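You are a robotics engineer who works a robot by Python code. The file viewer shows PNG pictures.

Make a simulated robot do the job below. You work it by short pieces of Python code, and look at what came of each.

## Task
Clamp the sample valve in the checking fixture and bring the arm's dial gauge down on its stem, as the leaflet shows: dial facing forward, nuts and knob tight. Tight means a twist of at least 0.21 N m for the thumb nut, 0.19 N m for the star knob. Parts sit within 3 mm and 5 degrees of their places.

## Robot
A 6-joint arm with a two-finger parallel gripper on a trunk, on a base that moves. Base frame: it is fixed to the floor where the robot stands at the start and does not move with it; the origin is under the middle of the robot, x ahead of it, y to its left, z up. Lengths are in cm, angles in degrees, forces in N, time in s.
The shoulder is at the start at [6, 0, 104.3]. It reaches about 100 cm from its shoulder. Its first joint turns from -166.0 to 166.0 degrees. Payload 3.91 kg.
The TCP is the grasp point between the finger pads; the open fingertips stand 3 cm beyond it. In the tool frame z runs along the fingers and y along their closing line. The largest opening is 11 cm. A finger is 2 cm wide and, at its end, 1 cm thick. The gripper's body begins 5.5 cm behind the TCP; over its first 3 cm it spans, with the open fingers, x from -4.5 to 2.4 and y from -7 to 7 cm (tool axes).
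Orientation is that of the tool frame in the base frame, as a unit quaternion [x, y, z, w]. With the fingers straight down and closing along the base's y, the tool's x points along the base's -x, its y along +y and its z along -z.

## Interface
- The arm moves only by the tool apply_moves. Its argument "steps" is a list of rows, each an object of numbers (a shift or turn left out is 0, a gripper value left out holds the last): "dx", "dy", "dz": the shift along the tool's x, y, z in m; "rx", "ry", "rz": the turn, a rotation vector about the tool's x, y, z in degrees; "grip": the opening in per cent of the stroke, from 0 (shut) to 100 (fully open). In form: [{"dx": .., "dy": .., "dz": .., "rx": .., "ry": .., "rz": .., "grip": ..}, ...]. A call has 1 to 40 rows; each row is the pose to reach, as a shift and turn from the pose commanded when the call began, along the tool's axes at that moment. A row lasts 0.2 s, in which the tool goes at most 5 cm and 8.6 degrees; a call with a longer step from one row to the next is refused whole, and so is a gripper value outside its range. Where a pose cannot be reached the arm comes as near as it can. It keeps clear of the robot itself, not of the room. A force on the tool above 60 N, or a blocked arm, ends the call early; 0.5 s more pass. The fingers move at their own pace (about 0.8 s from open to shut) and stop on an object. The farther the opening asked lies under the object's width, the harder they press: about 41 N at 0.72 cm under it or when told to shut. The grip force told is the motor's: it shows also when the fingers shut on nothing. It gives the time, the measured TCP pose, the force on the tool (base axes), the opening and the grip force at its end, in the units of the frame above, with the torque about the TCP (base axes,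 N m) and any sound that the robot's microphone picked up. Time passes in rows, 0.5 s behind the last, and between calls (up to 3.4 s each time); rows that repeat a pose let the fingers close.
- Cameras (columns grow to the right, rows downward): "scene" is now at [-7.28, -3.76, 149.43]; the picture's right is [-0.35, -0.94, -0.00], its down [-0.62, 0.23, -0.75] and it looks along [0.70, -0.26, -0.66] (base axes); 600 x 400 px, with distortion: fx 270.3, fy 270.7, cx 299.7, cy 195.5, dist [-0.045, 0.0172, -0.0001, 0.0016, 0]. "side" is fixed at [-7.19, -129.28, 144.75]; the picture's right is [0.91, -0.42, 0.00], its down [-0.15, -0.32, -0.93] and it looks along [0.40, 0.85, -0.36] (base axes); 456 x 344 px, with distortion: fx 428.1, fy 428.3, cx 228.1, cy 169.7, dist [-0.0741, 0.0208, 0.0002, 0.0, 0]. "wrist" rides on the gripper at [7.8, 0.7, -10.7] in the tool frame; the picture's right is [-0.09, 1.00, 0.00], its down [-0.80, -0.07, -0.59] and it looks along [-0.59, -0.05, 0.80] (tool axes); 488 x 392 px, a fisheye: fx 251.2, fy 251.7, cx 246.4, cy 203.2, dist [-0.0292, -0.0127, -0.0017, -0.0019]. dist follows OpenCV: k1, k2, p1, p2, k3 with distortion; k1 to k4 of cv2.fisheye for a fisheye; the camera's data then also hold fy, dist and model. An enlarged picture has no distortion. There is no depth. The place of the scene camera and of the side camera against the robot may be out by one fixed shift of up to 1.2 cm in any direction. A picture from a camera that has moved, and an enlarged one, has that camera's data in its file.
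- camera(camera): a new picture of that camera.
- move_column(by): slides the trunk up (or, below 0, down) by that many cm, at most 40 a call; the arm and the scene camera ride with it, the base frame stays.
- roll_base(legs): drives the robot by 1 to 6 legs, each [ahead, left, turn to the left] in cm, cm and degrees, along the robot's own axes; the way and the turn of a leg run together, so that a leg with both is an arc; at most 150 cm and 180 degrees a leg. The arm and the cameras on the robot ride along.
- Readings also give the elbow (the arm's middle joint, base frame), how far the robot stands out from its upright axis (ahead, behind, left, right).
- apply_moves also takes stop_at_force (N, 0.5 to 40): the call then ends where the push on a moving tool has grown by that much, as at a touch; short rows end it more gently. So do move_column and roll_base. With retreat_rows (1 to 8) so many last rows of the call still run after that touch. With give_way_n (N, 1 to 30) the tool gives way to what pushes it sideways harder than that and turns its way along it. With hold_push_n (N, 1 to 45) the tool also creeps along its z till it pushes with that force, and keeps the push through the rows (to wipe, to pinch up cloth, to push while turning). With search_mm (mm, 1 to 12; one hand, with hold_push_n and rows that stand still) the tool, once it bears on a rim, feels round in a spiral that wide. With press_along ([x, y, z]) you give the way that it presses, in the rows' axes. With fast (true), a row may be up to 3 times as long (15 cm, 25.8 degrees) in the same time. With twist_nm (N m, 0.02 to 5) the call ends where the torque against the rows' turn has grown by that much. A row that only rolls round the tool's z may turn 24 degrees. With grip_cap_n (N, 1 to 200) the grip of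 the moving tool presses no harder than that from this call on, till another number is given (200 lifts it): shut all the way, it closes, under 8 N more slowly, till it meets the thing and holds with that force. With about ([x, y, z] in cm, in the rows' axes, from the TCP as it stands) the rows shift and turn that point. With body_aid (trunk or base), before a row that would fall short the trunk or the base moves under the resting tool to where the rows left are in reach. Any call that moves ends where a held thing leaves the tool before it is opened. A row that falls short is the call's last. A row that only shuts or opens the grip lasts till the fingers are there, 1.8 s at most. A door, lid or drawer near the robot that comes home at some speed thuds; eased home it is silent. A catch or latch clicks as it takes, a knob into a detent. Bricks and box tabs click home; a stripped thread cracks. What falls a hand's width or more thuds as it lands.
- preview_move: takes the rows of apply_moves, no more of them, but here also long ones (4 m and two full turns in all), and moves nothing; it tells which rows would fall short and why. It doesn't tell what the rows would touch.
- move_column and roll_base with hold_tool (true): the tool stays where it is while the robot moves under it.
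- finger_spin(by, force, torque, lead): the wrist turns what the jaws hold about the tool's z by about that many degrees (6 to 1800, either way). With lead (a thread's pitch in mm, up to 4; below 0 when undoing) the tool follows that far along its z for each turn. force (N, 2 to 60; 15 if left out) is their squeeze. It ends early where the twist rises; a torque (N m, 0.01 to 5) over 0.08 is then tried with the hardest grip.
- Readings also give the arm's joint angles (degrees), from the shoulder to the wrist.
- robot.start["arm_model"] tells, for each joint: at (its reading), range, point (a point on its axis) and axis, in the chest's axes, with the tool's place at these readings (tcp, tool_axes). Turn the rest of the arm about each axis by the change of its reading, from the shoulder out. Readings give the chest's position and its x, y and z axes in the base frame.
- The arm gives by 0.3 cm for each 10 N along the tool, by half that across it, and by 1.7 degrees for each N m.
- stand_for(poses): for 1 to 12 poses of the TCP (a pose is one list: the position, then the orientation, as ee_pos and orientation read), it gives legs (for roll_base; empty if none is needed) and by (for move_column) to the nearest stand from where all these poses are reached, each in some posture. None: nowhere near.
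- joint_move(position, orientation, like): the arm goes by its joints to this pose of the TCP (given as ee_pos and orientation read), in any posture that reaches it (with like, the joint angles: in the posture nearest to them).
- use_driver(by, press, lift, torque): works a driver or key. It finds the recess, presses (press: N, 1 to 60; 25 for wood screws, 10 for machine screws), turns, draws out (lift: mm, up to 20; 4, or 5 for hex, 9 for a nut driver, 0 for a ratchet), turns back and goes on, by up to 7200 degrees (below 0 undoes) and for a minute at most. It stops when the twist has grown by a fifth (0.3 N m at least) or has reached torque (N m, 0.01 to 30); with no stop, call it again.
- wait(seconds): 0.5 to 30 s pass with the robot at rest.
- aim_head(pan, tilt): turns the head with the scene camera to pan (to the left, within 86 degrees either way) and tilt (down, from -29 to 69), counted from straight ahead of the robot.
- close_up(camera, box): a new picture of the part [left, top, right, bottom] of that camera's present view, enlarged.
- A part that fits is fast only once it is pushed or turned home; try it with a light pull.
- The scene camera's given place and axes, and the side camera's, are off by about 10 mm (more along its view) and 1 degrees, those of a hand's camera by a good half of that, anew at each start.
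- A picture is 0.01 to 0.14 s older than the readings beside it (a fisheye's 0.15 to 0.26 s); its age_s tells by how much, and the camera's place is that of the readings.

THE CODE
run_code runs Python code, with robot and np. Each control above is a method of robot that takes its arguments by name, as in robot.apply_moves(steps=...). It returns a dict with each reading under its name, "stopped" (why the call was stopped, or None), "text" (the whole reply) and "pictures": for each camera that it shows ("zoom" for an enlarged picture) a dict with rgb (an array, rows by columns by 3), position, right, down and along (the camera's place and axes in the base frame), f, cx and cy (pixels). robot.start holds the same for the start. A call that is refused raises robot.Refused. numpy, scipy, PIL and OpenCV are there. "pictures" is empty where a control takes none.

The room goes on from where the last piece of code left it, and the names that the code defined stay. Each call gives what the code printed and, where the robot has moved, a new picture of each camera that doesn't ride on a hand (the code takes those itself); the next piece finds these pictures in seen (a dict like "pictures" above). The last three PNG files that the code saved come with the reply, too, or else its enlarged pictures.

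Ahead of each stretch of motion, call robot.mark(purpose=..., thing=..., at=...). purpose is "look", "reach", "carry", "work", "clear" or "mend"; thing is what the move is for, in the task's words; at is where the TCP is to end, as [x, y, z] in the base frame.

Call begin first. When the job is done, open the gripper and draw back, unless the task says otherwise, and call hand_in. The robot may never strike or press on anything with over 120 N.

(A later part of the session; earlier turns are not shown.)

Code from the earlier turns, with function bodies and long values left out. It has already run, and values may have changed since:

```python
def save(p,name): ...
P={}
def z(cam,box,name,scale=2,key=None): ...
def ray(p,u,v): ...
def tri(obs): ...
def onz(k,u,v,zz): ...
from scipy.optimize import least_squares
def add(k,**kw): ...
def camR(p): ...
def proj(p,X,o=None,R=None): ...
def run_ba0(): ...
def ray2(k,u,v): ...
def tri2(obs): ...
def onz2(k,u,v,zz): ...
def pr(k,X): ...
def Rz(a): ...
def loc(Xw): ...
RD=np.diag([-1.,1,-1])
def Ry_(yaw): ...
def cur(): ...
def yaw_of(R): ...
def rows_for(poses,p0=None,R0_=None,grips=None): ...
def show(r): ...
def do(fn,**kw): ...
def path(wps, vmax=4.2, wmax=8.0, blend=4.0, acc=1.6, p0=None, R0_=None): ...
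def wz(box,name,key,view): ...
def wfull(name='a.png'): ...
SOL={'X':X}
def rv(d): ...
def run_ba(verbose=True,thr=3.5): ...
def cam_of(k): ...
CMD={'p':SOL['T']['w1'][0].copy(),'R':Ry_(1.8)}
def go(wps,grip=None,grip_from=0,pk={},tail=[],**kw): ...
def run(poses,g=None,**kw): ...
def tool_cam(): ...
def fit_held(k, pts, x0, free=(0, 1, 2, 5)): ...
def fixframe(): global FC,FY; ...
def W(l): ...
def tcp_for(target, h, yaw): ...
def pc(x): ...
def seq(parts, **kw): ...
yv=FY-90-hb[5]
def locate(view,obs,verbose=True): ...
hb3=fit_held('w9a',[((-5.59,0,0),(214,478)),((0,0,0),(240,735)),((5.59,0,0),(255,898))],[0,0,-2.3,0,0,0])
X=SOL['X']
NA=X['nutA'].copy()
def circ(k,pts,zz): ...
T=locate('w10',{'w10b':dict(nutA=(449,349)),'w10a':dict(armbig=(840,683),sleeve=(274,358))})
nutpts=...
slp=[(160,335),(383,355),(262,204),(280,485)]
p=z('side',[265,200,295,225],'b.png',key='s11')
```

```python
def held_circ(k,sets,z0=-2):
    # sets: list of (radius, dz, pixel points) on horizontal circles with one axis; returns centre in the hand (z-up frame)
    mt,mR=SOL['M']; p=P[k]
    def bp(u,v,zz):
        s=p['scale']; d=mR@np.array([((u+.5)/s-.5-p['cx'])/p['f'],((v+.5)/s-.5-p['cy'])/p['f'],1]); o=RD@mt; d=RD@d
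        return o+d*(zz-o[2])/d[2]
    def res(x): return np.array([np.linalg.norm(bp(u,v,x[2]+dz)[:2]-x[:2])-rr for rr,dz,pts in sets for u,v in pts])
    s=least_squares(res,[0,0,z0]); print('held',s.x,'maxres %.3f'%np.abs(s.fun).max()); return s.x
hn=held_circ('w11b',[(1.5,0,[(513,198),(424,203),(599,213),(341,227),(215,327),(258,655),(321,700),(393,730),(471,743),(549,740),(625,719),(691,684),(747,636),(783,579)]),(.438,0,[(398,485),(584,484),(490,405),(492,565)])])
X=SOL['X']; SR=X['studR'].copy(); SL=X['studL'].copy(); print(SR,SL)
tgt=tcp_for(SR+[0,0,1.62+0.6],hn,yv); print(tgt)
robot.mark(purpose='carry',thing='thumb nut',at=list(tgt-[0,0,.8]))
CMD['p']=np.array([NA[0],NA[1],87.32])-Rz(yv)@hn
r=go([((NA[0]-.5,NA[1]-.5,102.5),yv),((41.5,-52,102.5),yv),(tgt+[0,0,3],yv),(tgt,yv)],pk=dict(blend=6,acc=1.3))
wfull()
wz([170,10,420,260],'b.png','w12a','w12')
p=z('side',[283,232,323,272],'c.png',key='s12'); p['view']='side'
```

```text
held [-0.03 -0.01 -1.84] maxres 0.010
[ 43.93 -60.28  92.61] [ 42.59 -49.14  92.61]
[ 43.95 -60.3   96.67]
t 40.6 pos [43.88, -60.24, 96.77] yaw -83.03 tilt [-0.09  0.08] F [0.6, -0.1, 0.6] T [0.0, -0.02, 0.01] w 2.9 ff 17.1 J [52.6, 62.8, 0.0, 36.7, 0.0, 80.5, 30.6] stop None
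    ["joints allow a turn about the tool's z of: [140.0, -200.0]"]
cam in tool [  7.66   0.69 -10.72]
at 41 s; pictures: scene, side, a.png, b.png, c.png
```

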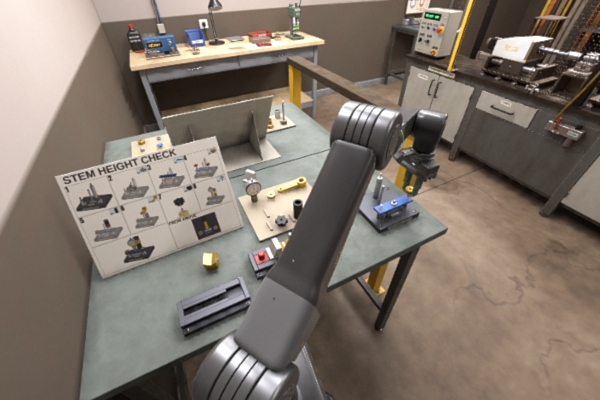

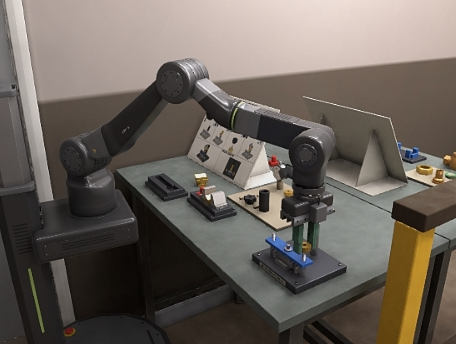

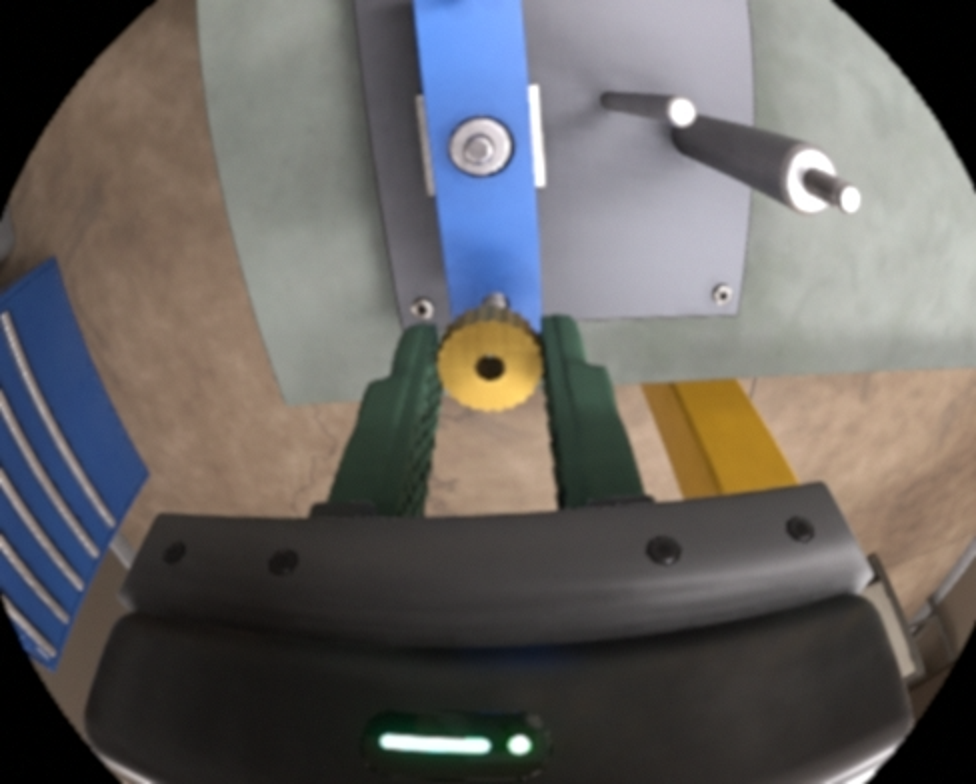

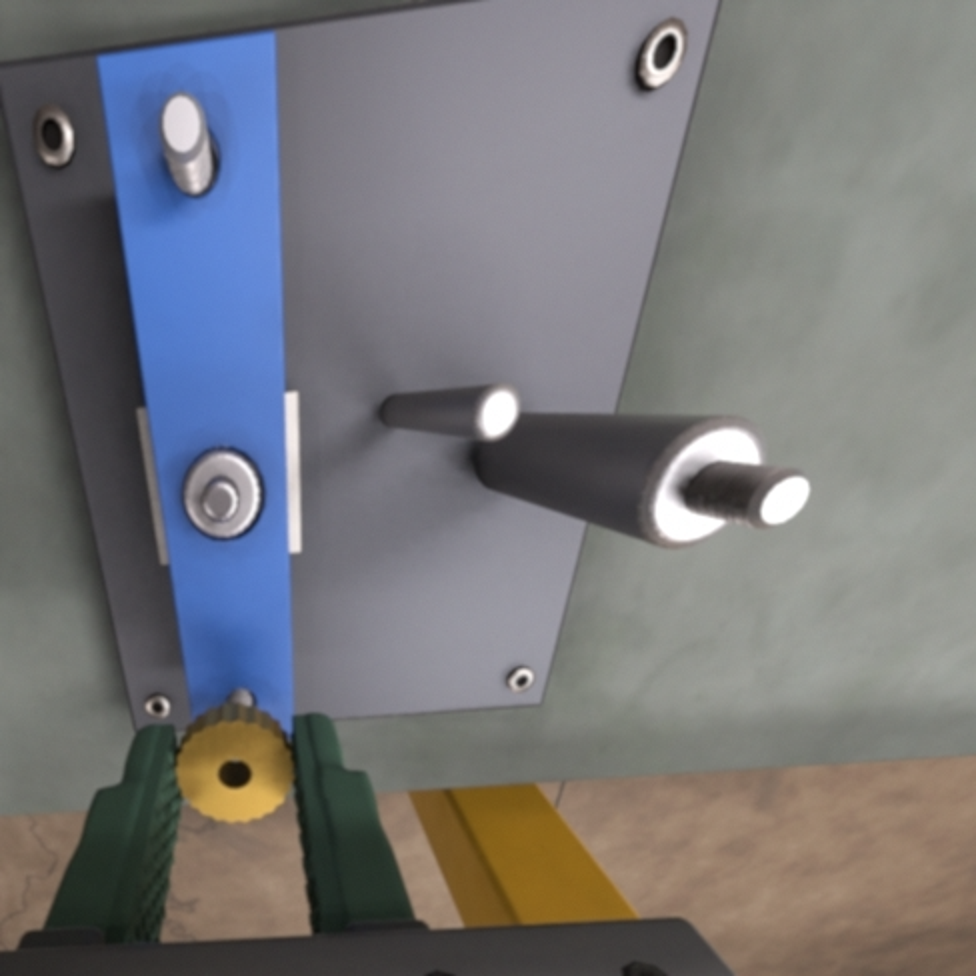

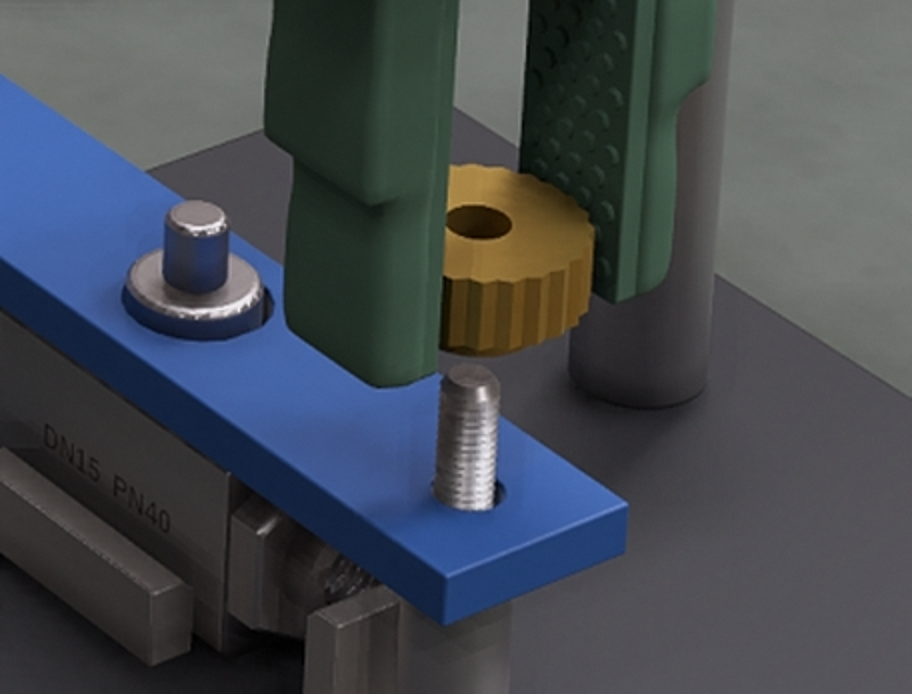

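```python
T=locate('w12',{'w12a':dict(FL=(52,133),BL=(665,51),BR=(521,679),FR=(157,706),pin=(498,412),col=(785,500),studL=(181,124),cBR=(541,703))})
n=T[0]+T[1]@RD@hn; print('nut-stud',n-SR, pr('s12',n),pr('s12',SR))
q=tri2([('w12a',235,774),('s12',478,222)]); print(q[0]-SR,q[1])
q=tri2([('w12a',219,501),('s12',197,215)]); print('stem',loc(q[0]),q[1]); STEM=q[0]
```

```text
w12 tcp [ 43.87 -60.31  96.8 ] yaw -83.16 tilt [-0.05  0.02] cmd [ 43.95 -60.3   96.67] res [ 0.3  0.4 -0.6  0.1  0.6  0.4  0.7  0.7 -0.6 -0.3 -0.4  0.9  0.6 -2.
  0.   0.5]
nut-stud [-0.08 -0.01  2.35] [[475.29 221.  ]] [[470.6  374.47]]
[-0.06 -0.02  2.33] [0.02, 0.02]
stem [0.03 0.04 5.47] [0.02, 0.02]
at 41 s; pictures: none, as the robot has not moved
```

```python
CMD['p']=T[0].copy()
tgt=tcp_for(SR+[-0.01,0,1.62],hn,yv); print(tgt)
poses=[(tgt+[0,0,h],Ry_(yv)) for h in np.arange(.55,-1.01,-.12)]
r=run(poses,stop_at_force=3.5)
wz([170,10,420,260],'a.png','w13a','w13')
p=z('side',[283,232,323,272],'b.png',key='s13'); p['view']='side'
```

```text
[ 43.94 -60.3   96.07]
t 43.7 pos [43.83, -60.18, 95.1] yaw -83.03 tilt [-0.09  0.08] F [0.3, -0.6, -0.5] T [0.02, 0.01, -0.01] w 2.9 ff 17.6 J [52.6, 63.7, 0.0, 37.9, 0.0, 78.4, 30.5] stop None
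    ["joints allow a turn about the tool's z of: [140.0, -200.0]"]
at 44 s; pictures: scene, side, a.png, b.png
```

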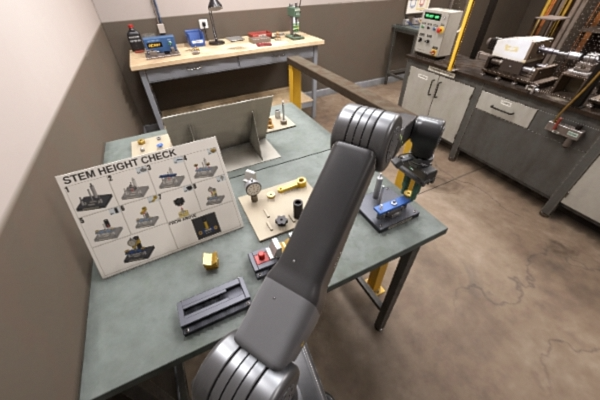

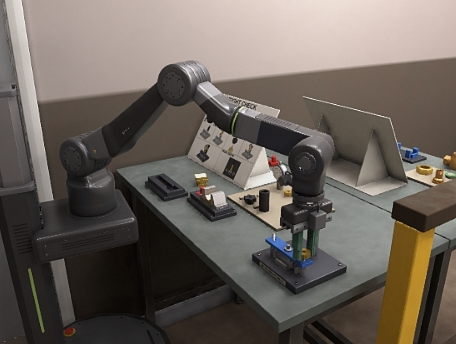

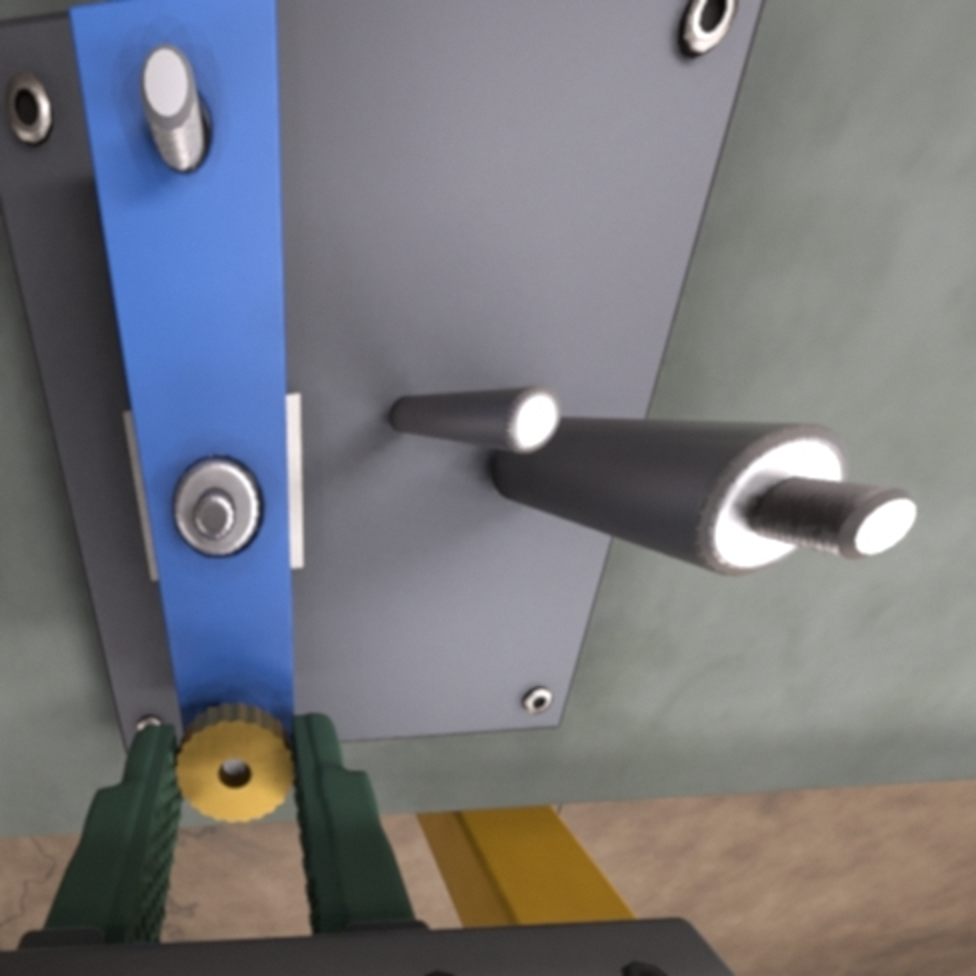

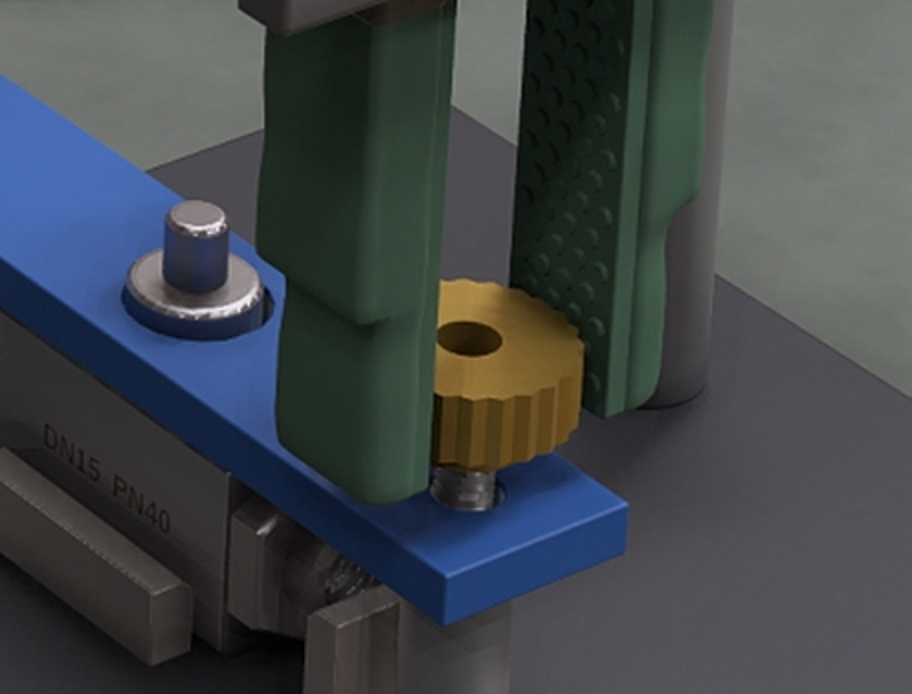

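```python
T=locate('w13',{'w13a':dict(FL=(27,106),BR=(538,700),pin=(534,421),col=(885,526),studL=(166,83),cBR=(559,726))})
n=T[0]+T[1]@RD@hn; print('nut-stud',n-SR)
p0=CMD['p'].copy()
r=run([(p0-[0,0,h],Ry_(yv)) for h in np.arange(.08,.81,.08)],stop_at_force=3.0)
wz([170,10,420,260],'a.png','w14a','w14')
p=z('side',[283,232,323,272],'b.png',key='s14'); p['view']='side'
```

```text
w13 tcp [ 43.93 -60.23  95.09] yaw -83.18 tilt [-0.03  0.04] cmd [ 43.94 -60.3   95.06] res [ 0.1  1.3  0.8  1.1  0.2 -1.5 -0.7  1.4  0.4 -1.4 -0.3 -0.2]
nut-stud [-0.02  0.08  0.63]
t 45.1 pos [43.92, -60.28, 94.75] yaw -83.03 tilt [-0.01  0.16] F [0.7, 1.0, -2.5] T [0.03, 0.0, 0.01] w 2.89 ff 16.8 J [52.6, 63.9, 0.0, 37.8, 0.1, 78.2, 30.6] stop stopped in row 4: the force on the tool changed by as much as was asked; the commanded pose now lies on the row's line, as far along as the tool got
    ["joints allow a turn about the tool's z of: [140.0, -200.0]", "stopped in row 4: the force on the tool changed by as much as was asked; the commanded pose now lies on the row's line, as far along as the tool got"]
at 45 s; pictures: scene, side, a.png, b.png
```

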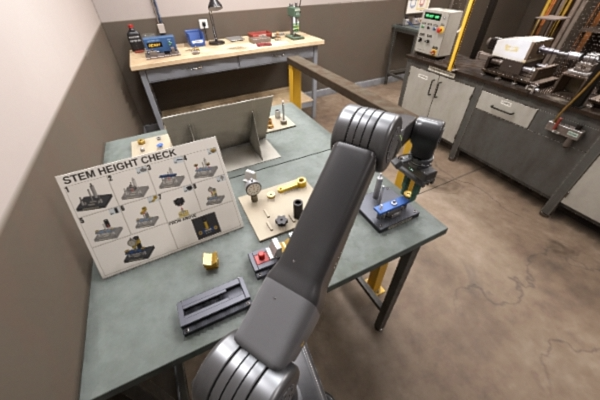

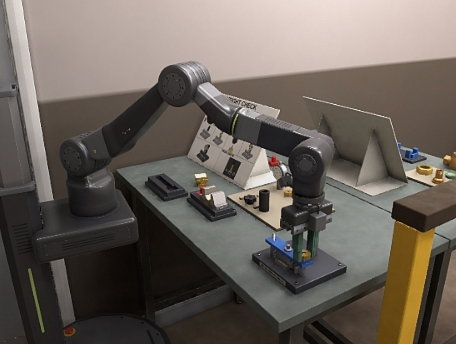

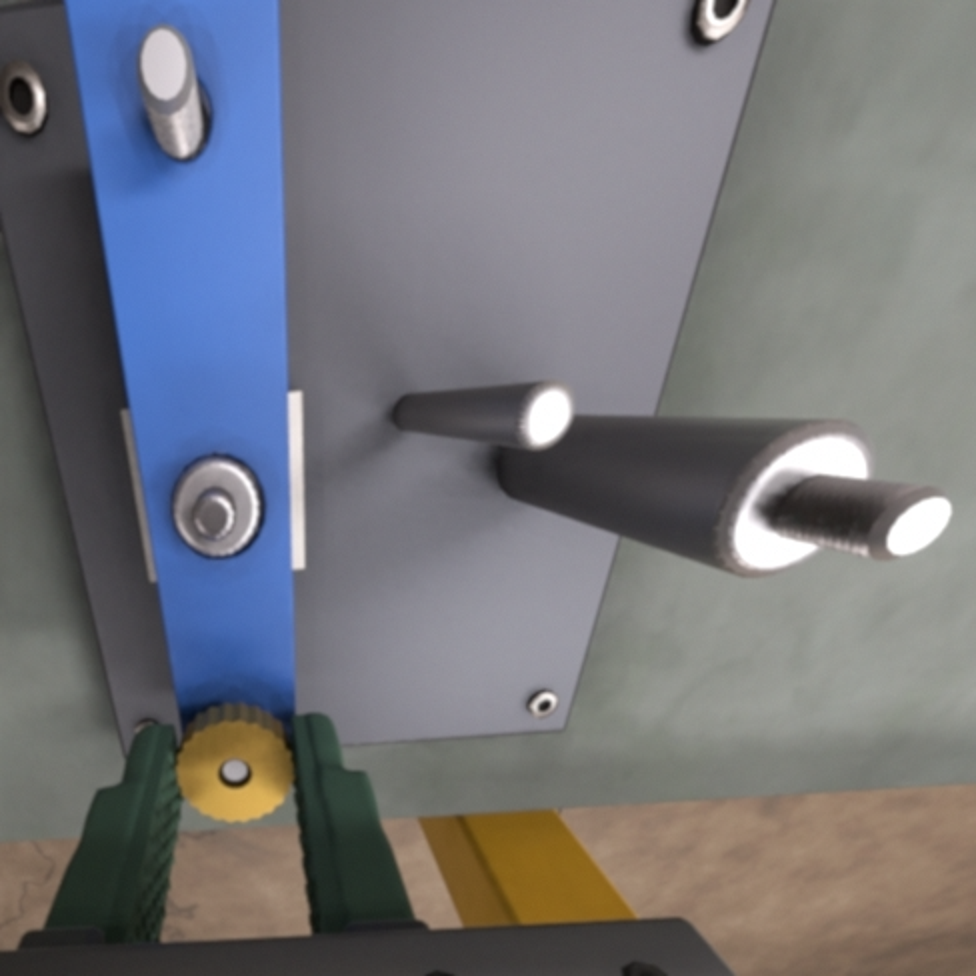

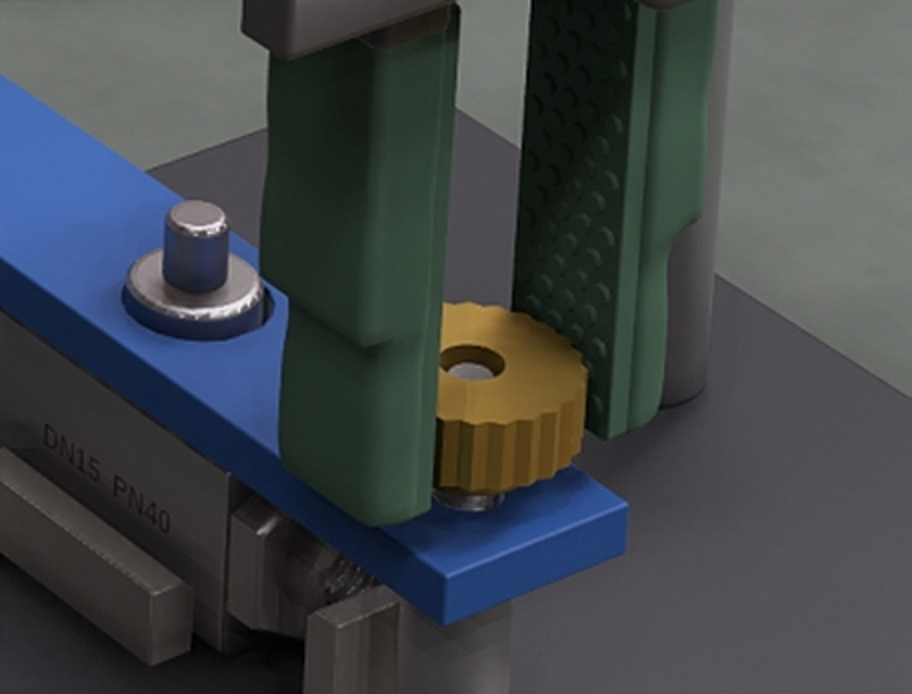

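```python
robot.mark(purpose='work',thing='thumb nut',at=[43.93,-60.28,94.4])
r=do('finger_spin',by=1800,force=15,torque=0.30,lead=1.25)
CMD['p'],CMD['R']=cur()
wfull()
p=z('side',[283,232,323,272],'b.png',key='s15'); p['view']='side'
```

```text
t 105.3 pos [43.79, -60.16, 94.23] yaw 156.57 tilt [0.21 0.43] F [0.7, -0.4, 0.0] T [0.01, 0.01, -0.02] w 4.5 ff 0.1 J [52.7, 64.2, 0.0, 38.0, 0.5, 78.0, 150.6] stop None
    ['mean force: [-0.29, -0.42, -0.06]', 'fingers rolled: 1020.0', 'strokes: 7']
cam in tool [  7.89   0.63 -10.64]
at 105 s; pictures: scene, side, a.png, b.png
```

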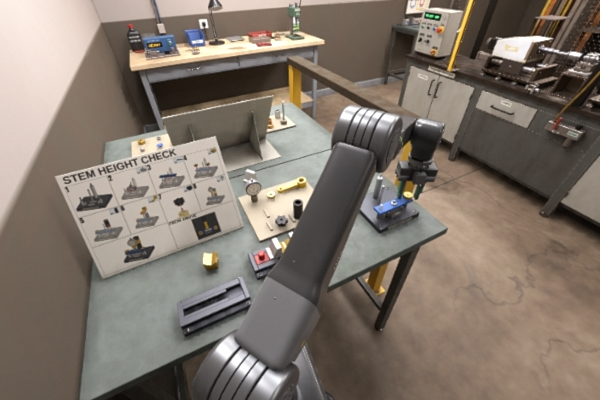

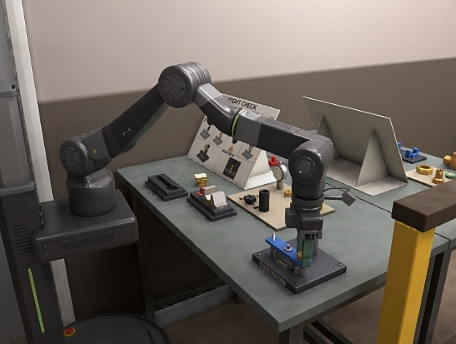

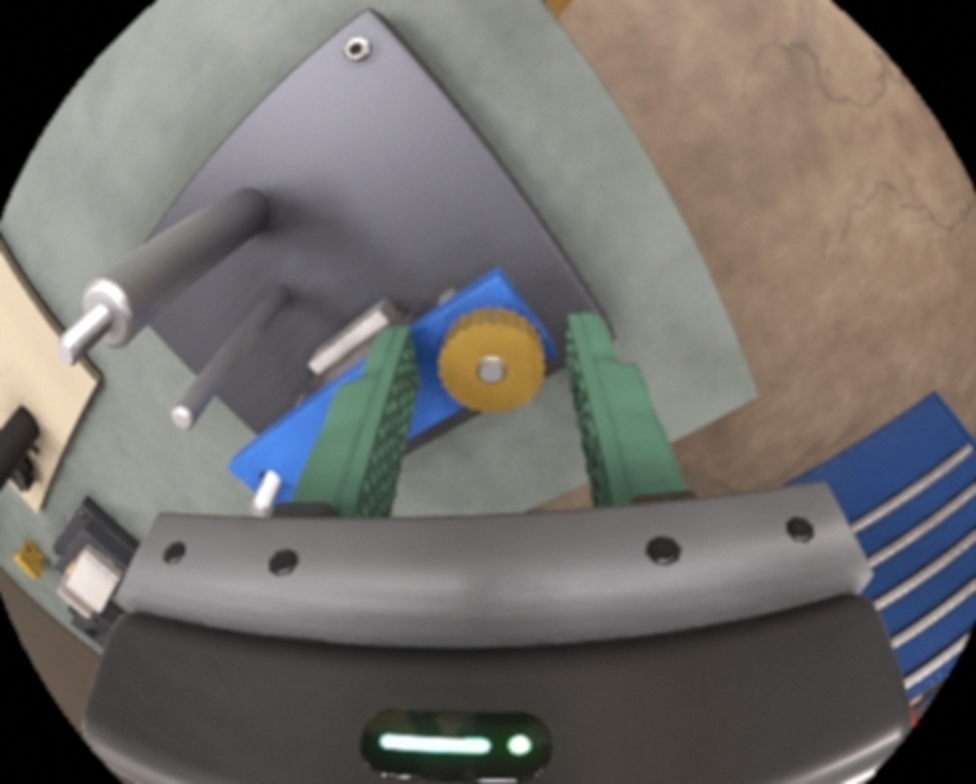

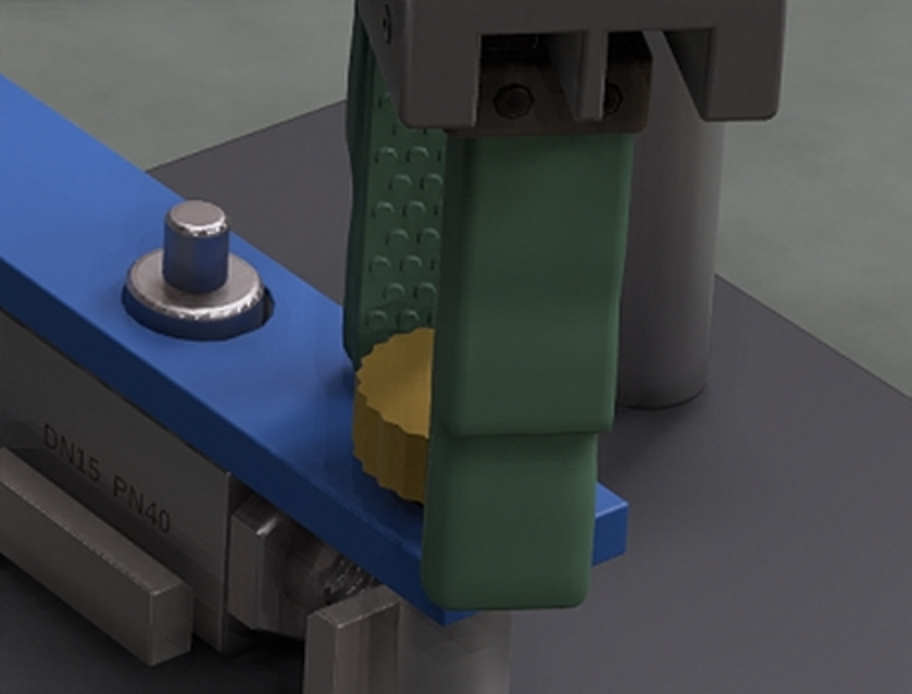

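```python
print(r['text'])
wz([205,145,285,225],'a.png','w15b','w15')
p=z('scene',[385,185,415,215],'b.png',key='c15'); p['view']='scene1'
```

```text
time_s: 105.3
ee_pos: [43.79, -60.16, 94.23]
orientation: [0.979, -0.203, 0.001, -0.004]
contact_force: [0.7, -0.4, 0.0]
mean force: [-0.29, -0.42, -0.06]
wrist_torque: [0.01, 0.01, -0.02]
grip_width: 4.5
finger_force: 0.1
joint angles: [52.7, 64.2, 0.0, 38.0, 0.5, 78.0, 150.6]
elbow: [28.11, -29.14, 127.72]
trunk travel left (down, up): [-45.8, 8.2]
robot x, y, heading: [-0.01, -0.08, 0.2]
stands out: [54.1, 28.0, 28.0, 66.4]
chest position: [0.19, -0.26, 104.34]
chest axes: [[1.0, 0.0, -0.001], [0.0, 1.0, 0.0022], [0.001, -0.0022, 1.0]]
head pan, tilt: [-20.6, 41.4]
fingers rolled: 1020.0
strokes: 7
at 105 s; pictures: a.png, b.png
```

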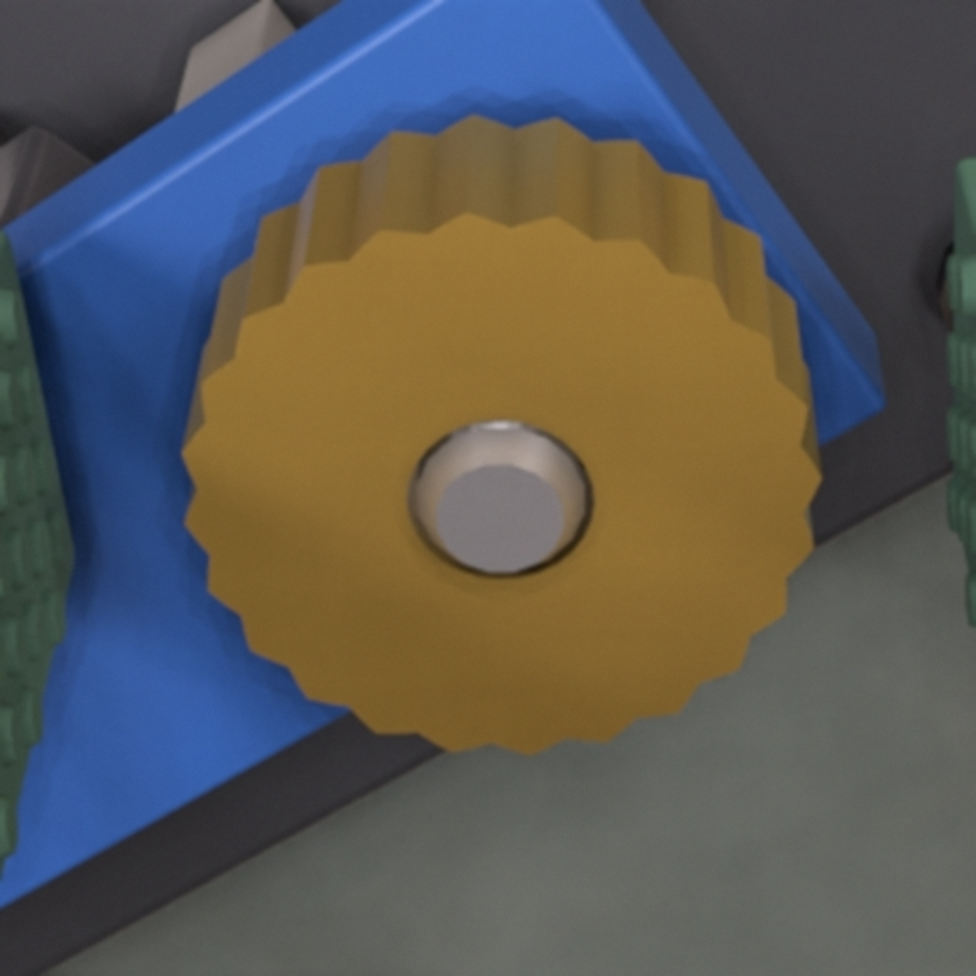

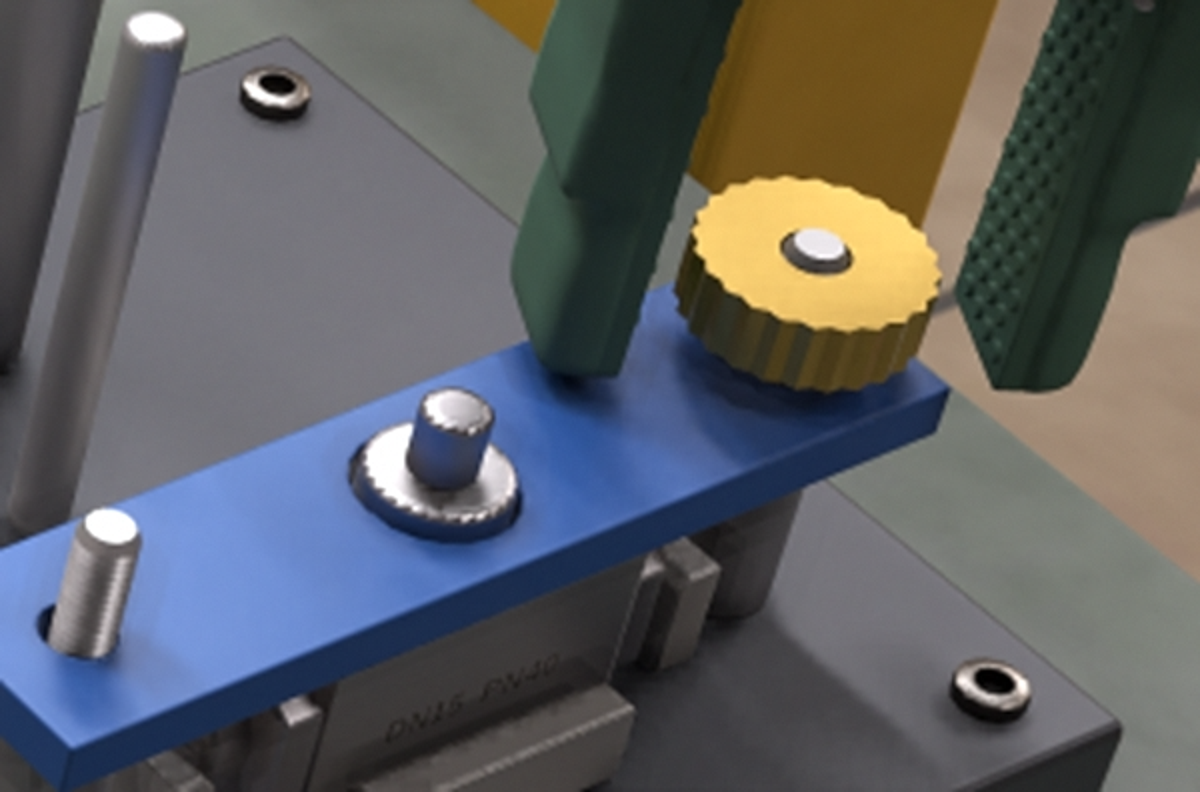

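```python
r=do('finger_spin',by=540,force=15,torque=0.30,lead=1.25)
CMD['p'],CMD['R']=cur()
wz([205,145,285,225],'a.png','w16b','w16')
p=z('side',[283,232,323,272],'b.png',key='s16'); p['view']='side'
```

```text
t 143.7 pos [43.82, -60.16, 94.1] yaw 156.68 tilt [0.14 0.67] F [-0.1, 0.0, -0.2] T [0.01, 0.01, -0.01] w 4.51 ff 0.1 J [52.7, 64.5, 0.0, 37.7, 0.5, 78.2, 150.5] stop None
    ['mean force: [0.2, -0.43, -0.01]', 'fingers rolled: 540.0', 'strokes: 4']
at 144 s; pictures: scene, side, a.png, b.png
```

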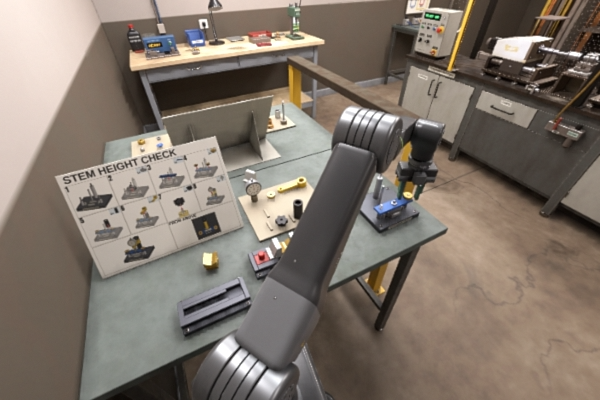

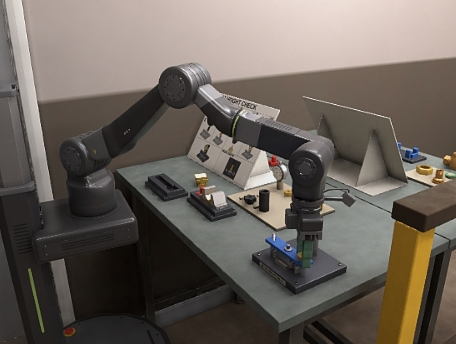

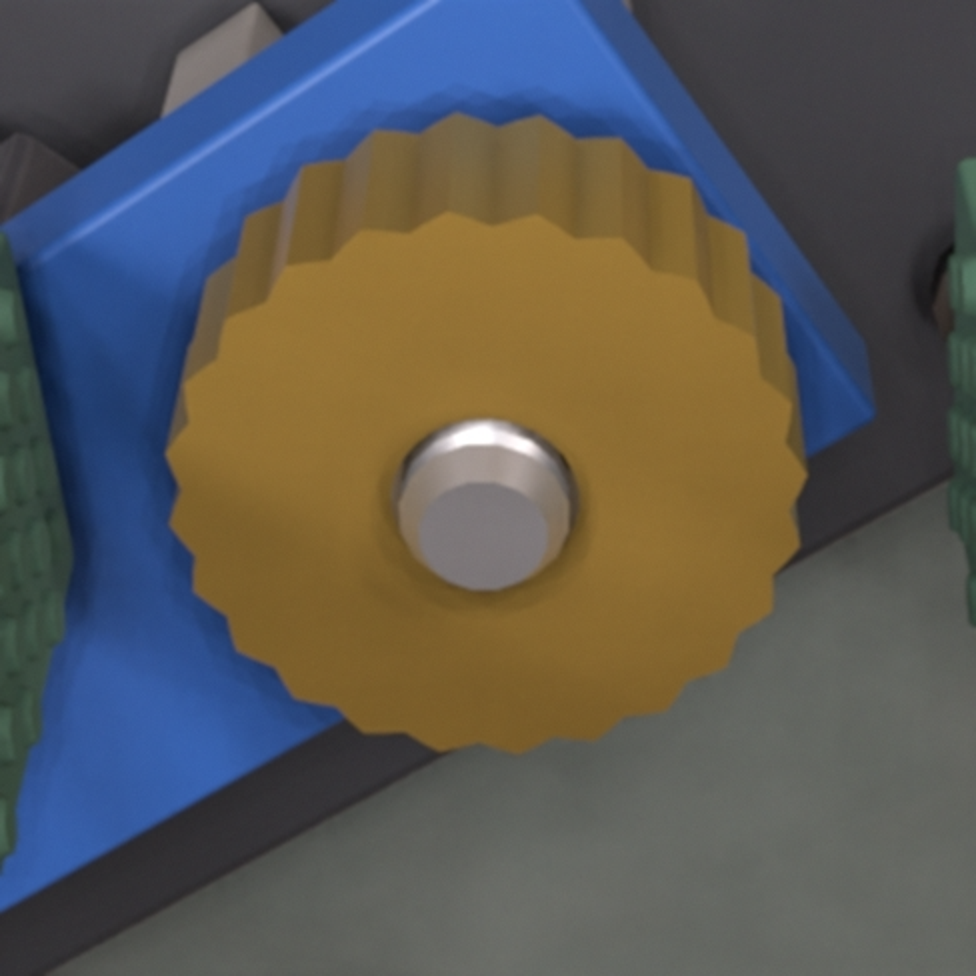

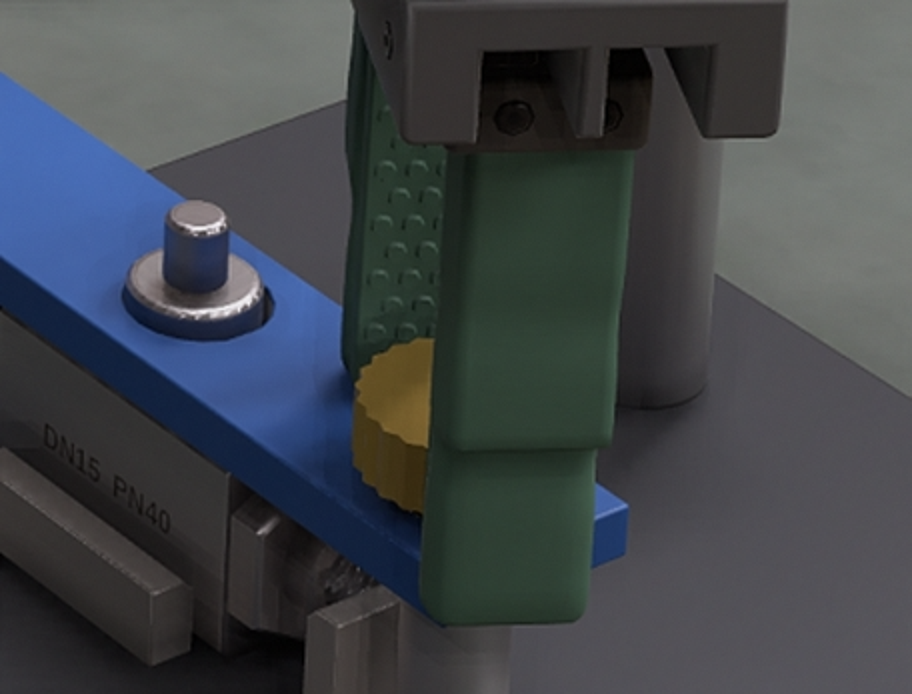

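```python
h16=held_circ('w16b',[(1.5,0,[(449,212),(539,214),(625,238),(361,231),(286,265),(222,320),(165,453),(169,522),(193,590),(237,650),(295,698),(364,733),(441,751),(520,754),(597,741),(669,711),(728,666),(772,611),(799,546),(807,477)])])
wz([130,10,330,260],'a.png','w16a','w16')
wz([10,110,150,240],'b.png','w16c','w16')
p=z('scene',[385,185,415,215],'c.png',key='c16'); p['view']='scene1'
for nm,(a,b) in {'barcorner':((448,575),None)}.items():
    o,d=ray2('s12',*a); 
    # bar's front right top corner lies at local (-1.57,-6.97)
    Q=W([-1.57+.06,-6.97+.06,0]); t=((Q-o)[:2]@d[:2])/(d[:2]@d[:2]); print(loc(o+t*d))
```

```text
held [-0.   -0.03 -1.77] maxres 0.015
[-1.45 -6.97  4.09]
at 144 s; pictures: a.png, b.png, c.png
```

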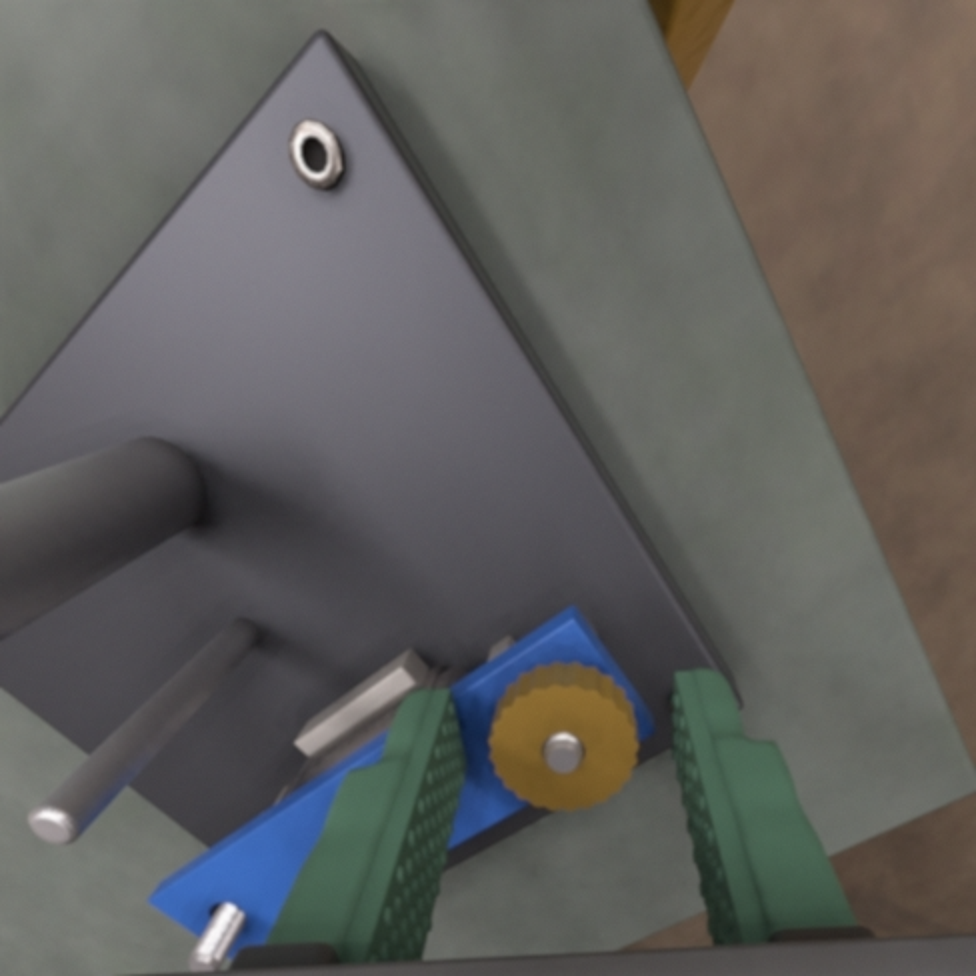

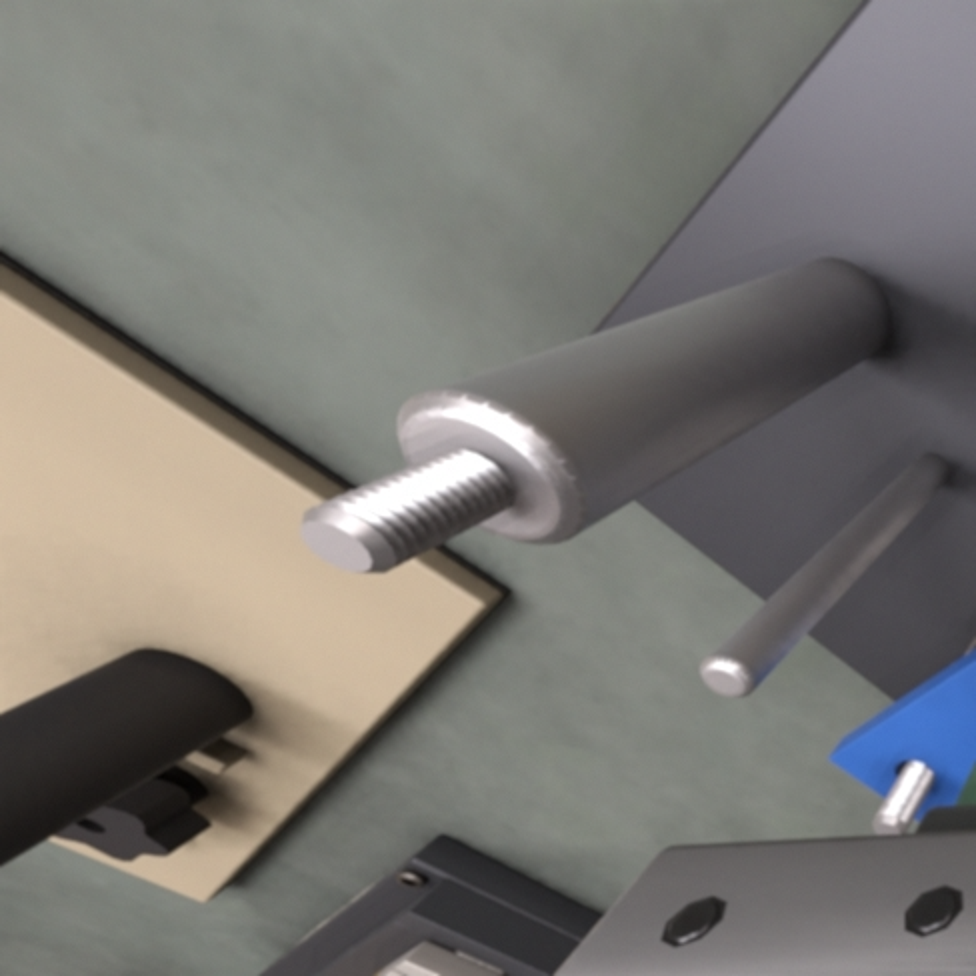

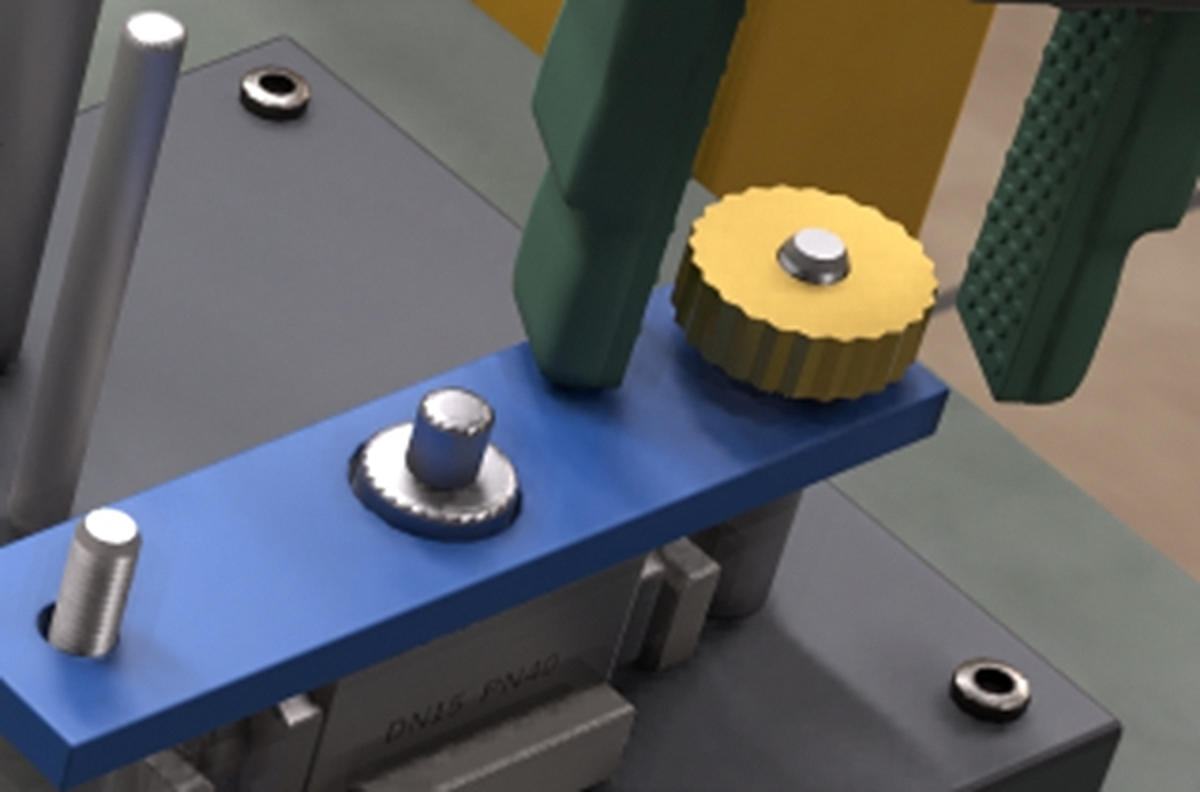

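```python
r=do('finger_spin',by=480,force=15,torque=0.30,lead=1.25)
CMD['p'],CMD['R']=cur()
wz([205,145,285,225],'a.png','w17b','w17')
p=z('scene',[385,185,415,215],'b.png',key='c17'); p['view']='scene1'
```

```text
t 185.7 pos [43.81, -60.28, 93.93] yaw -143.02 tilt [0.36 0.73] F [0.6, 0.3, 0.5] T [0.02, 0.0, -0.02] w 4.43 ff 0.0 J [52.7, 64.4, 0.0, 38.0, 0.7, 77.8, 90.2] stop None
    ['mean force: [-0.13, 0.29, 0.24]', 'fingers rolled: 480.0', 'strokes: 4']
at 186 s; pictures: scene, side, a.png, b.png
```

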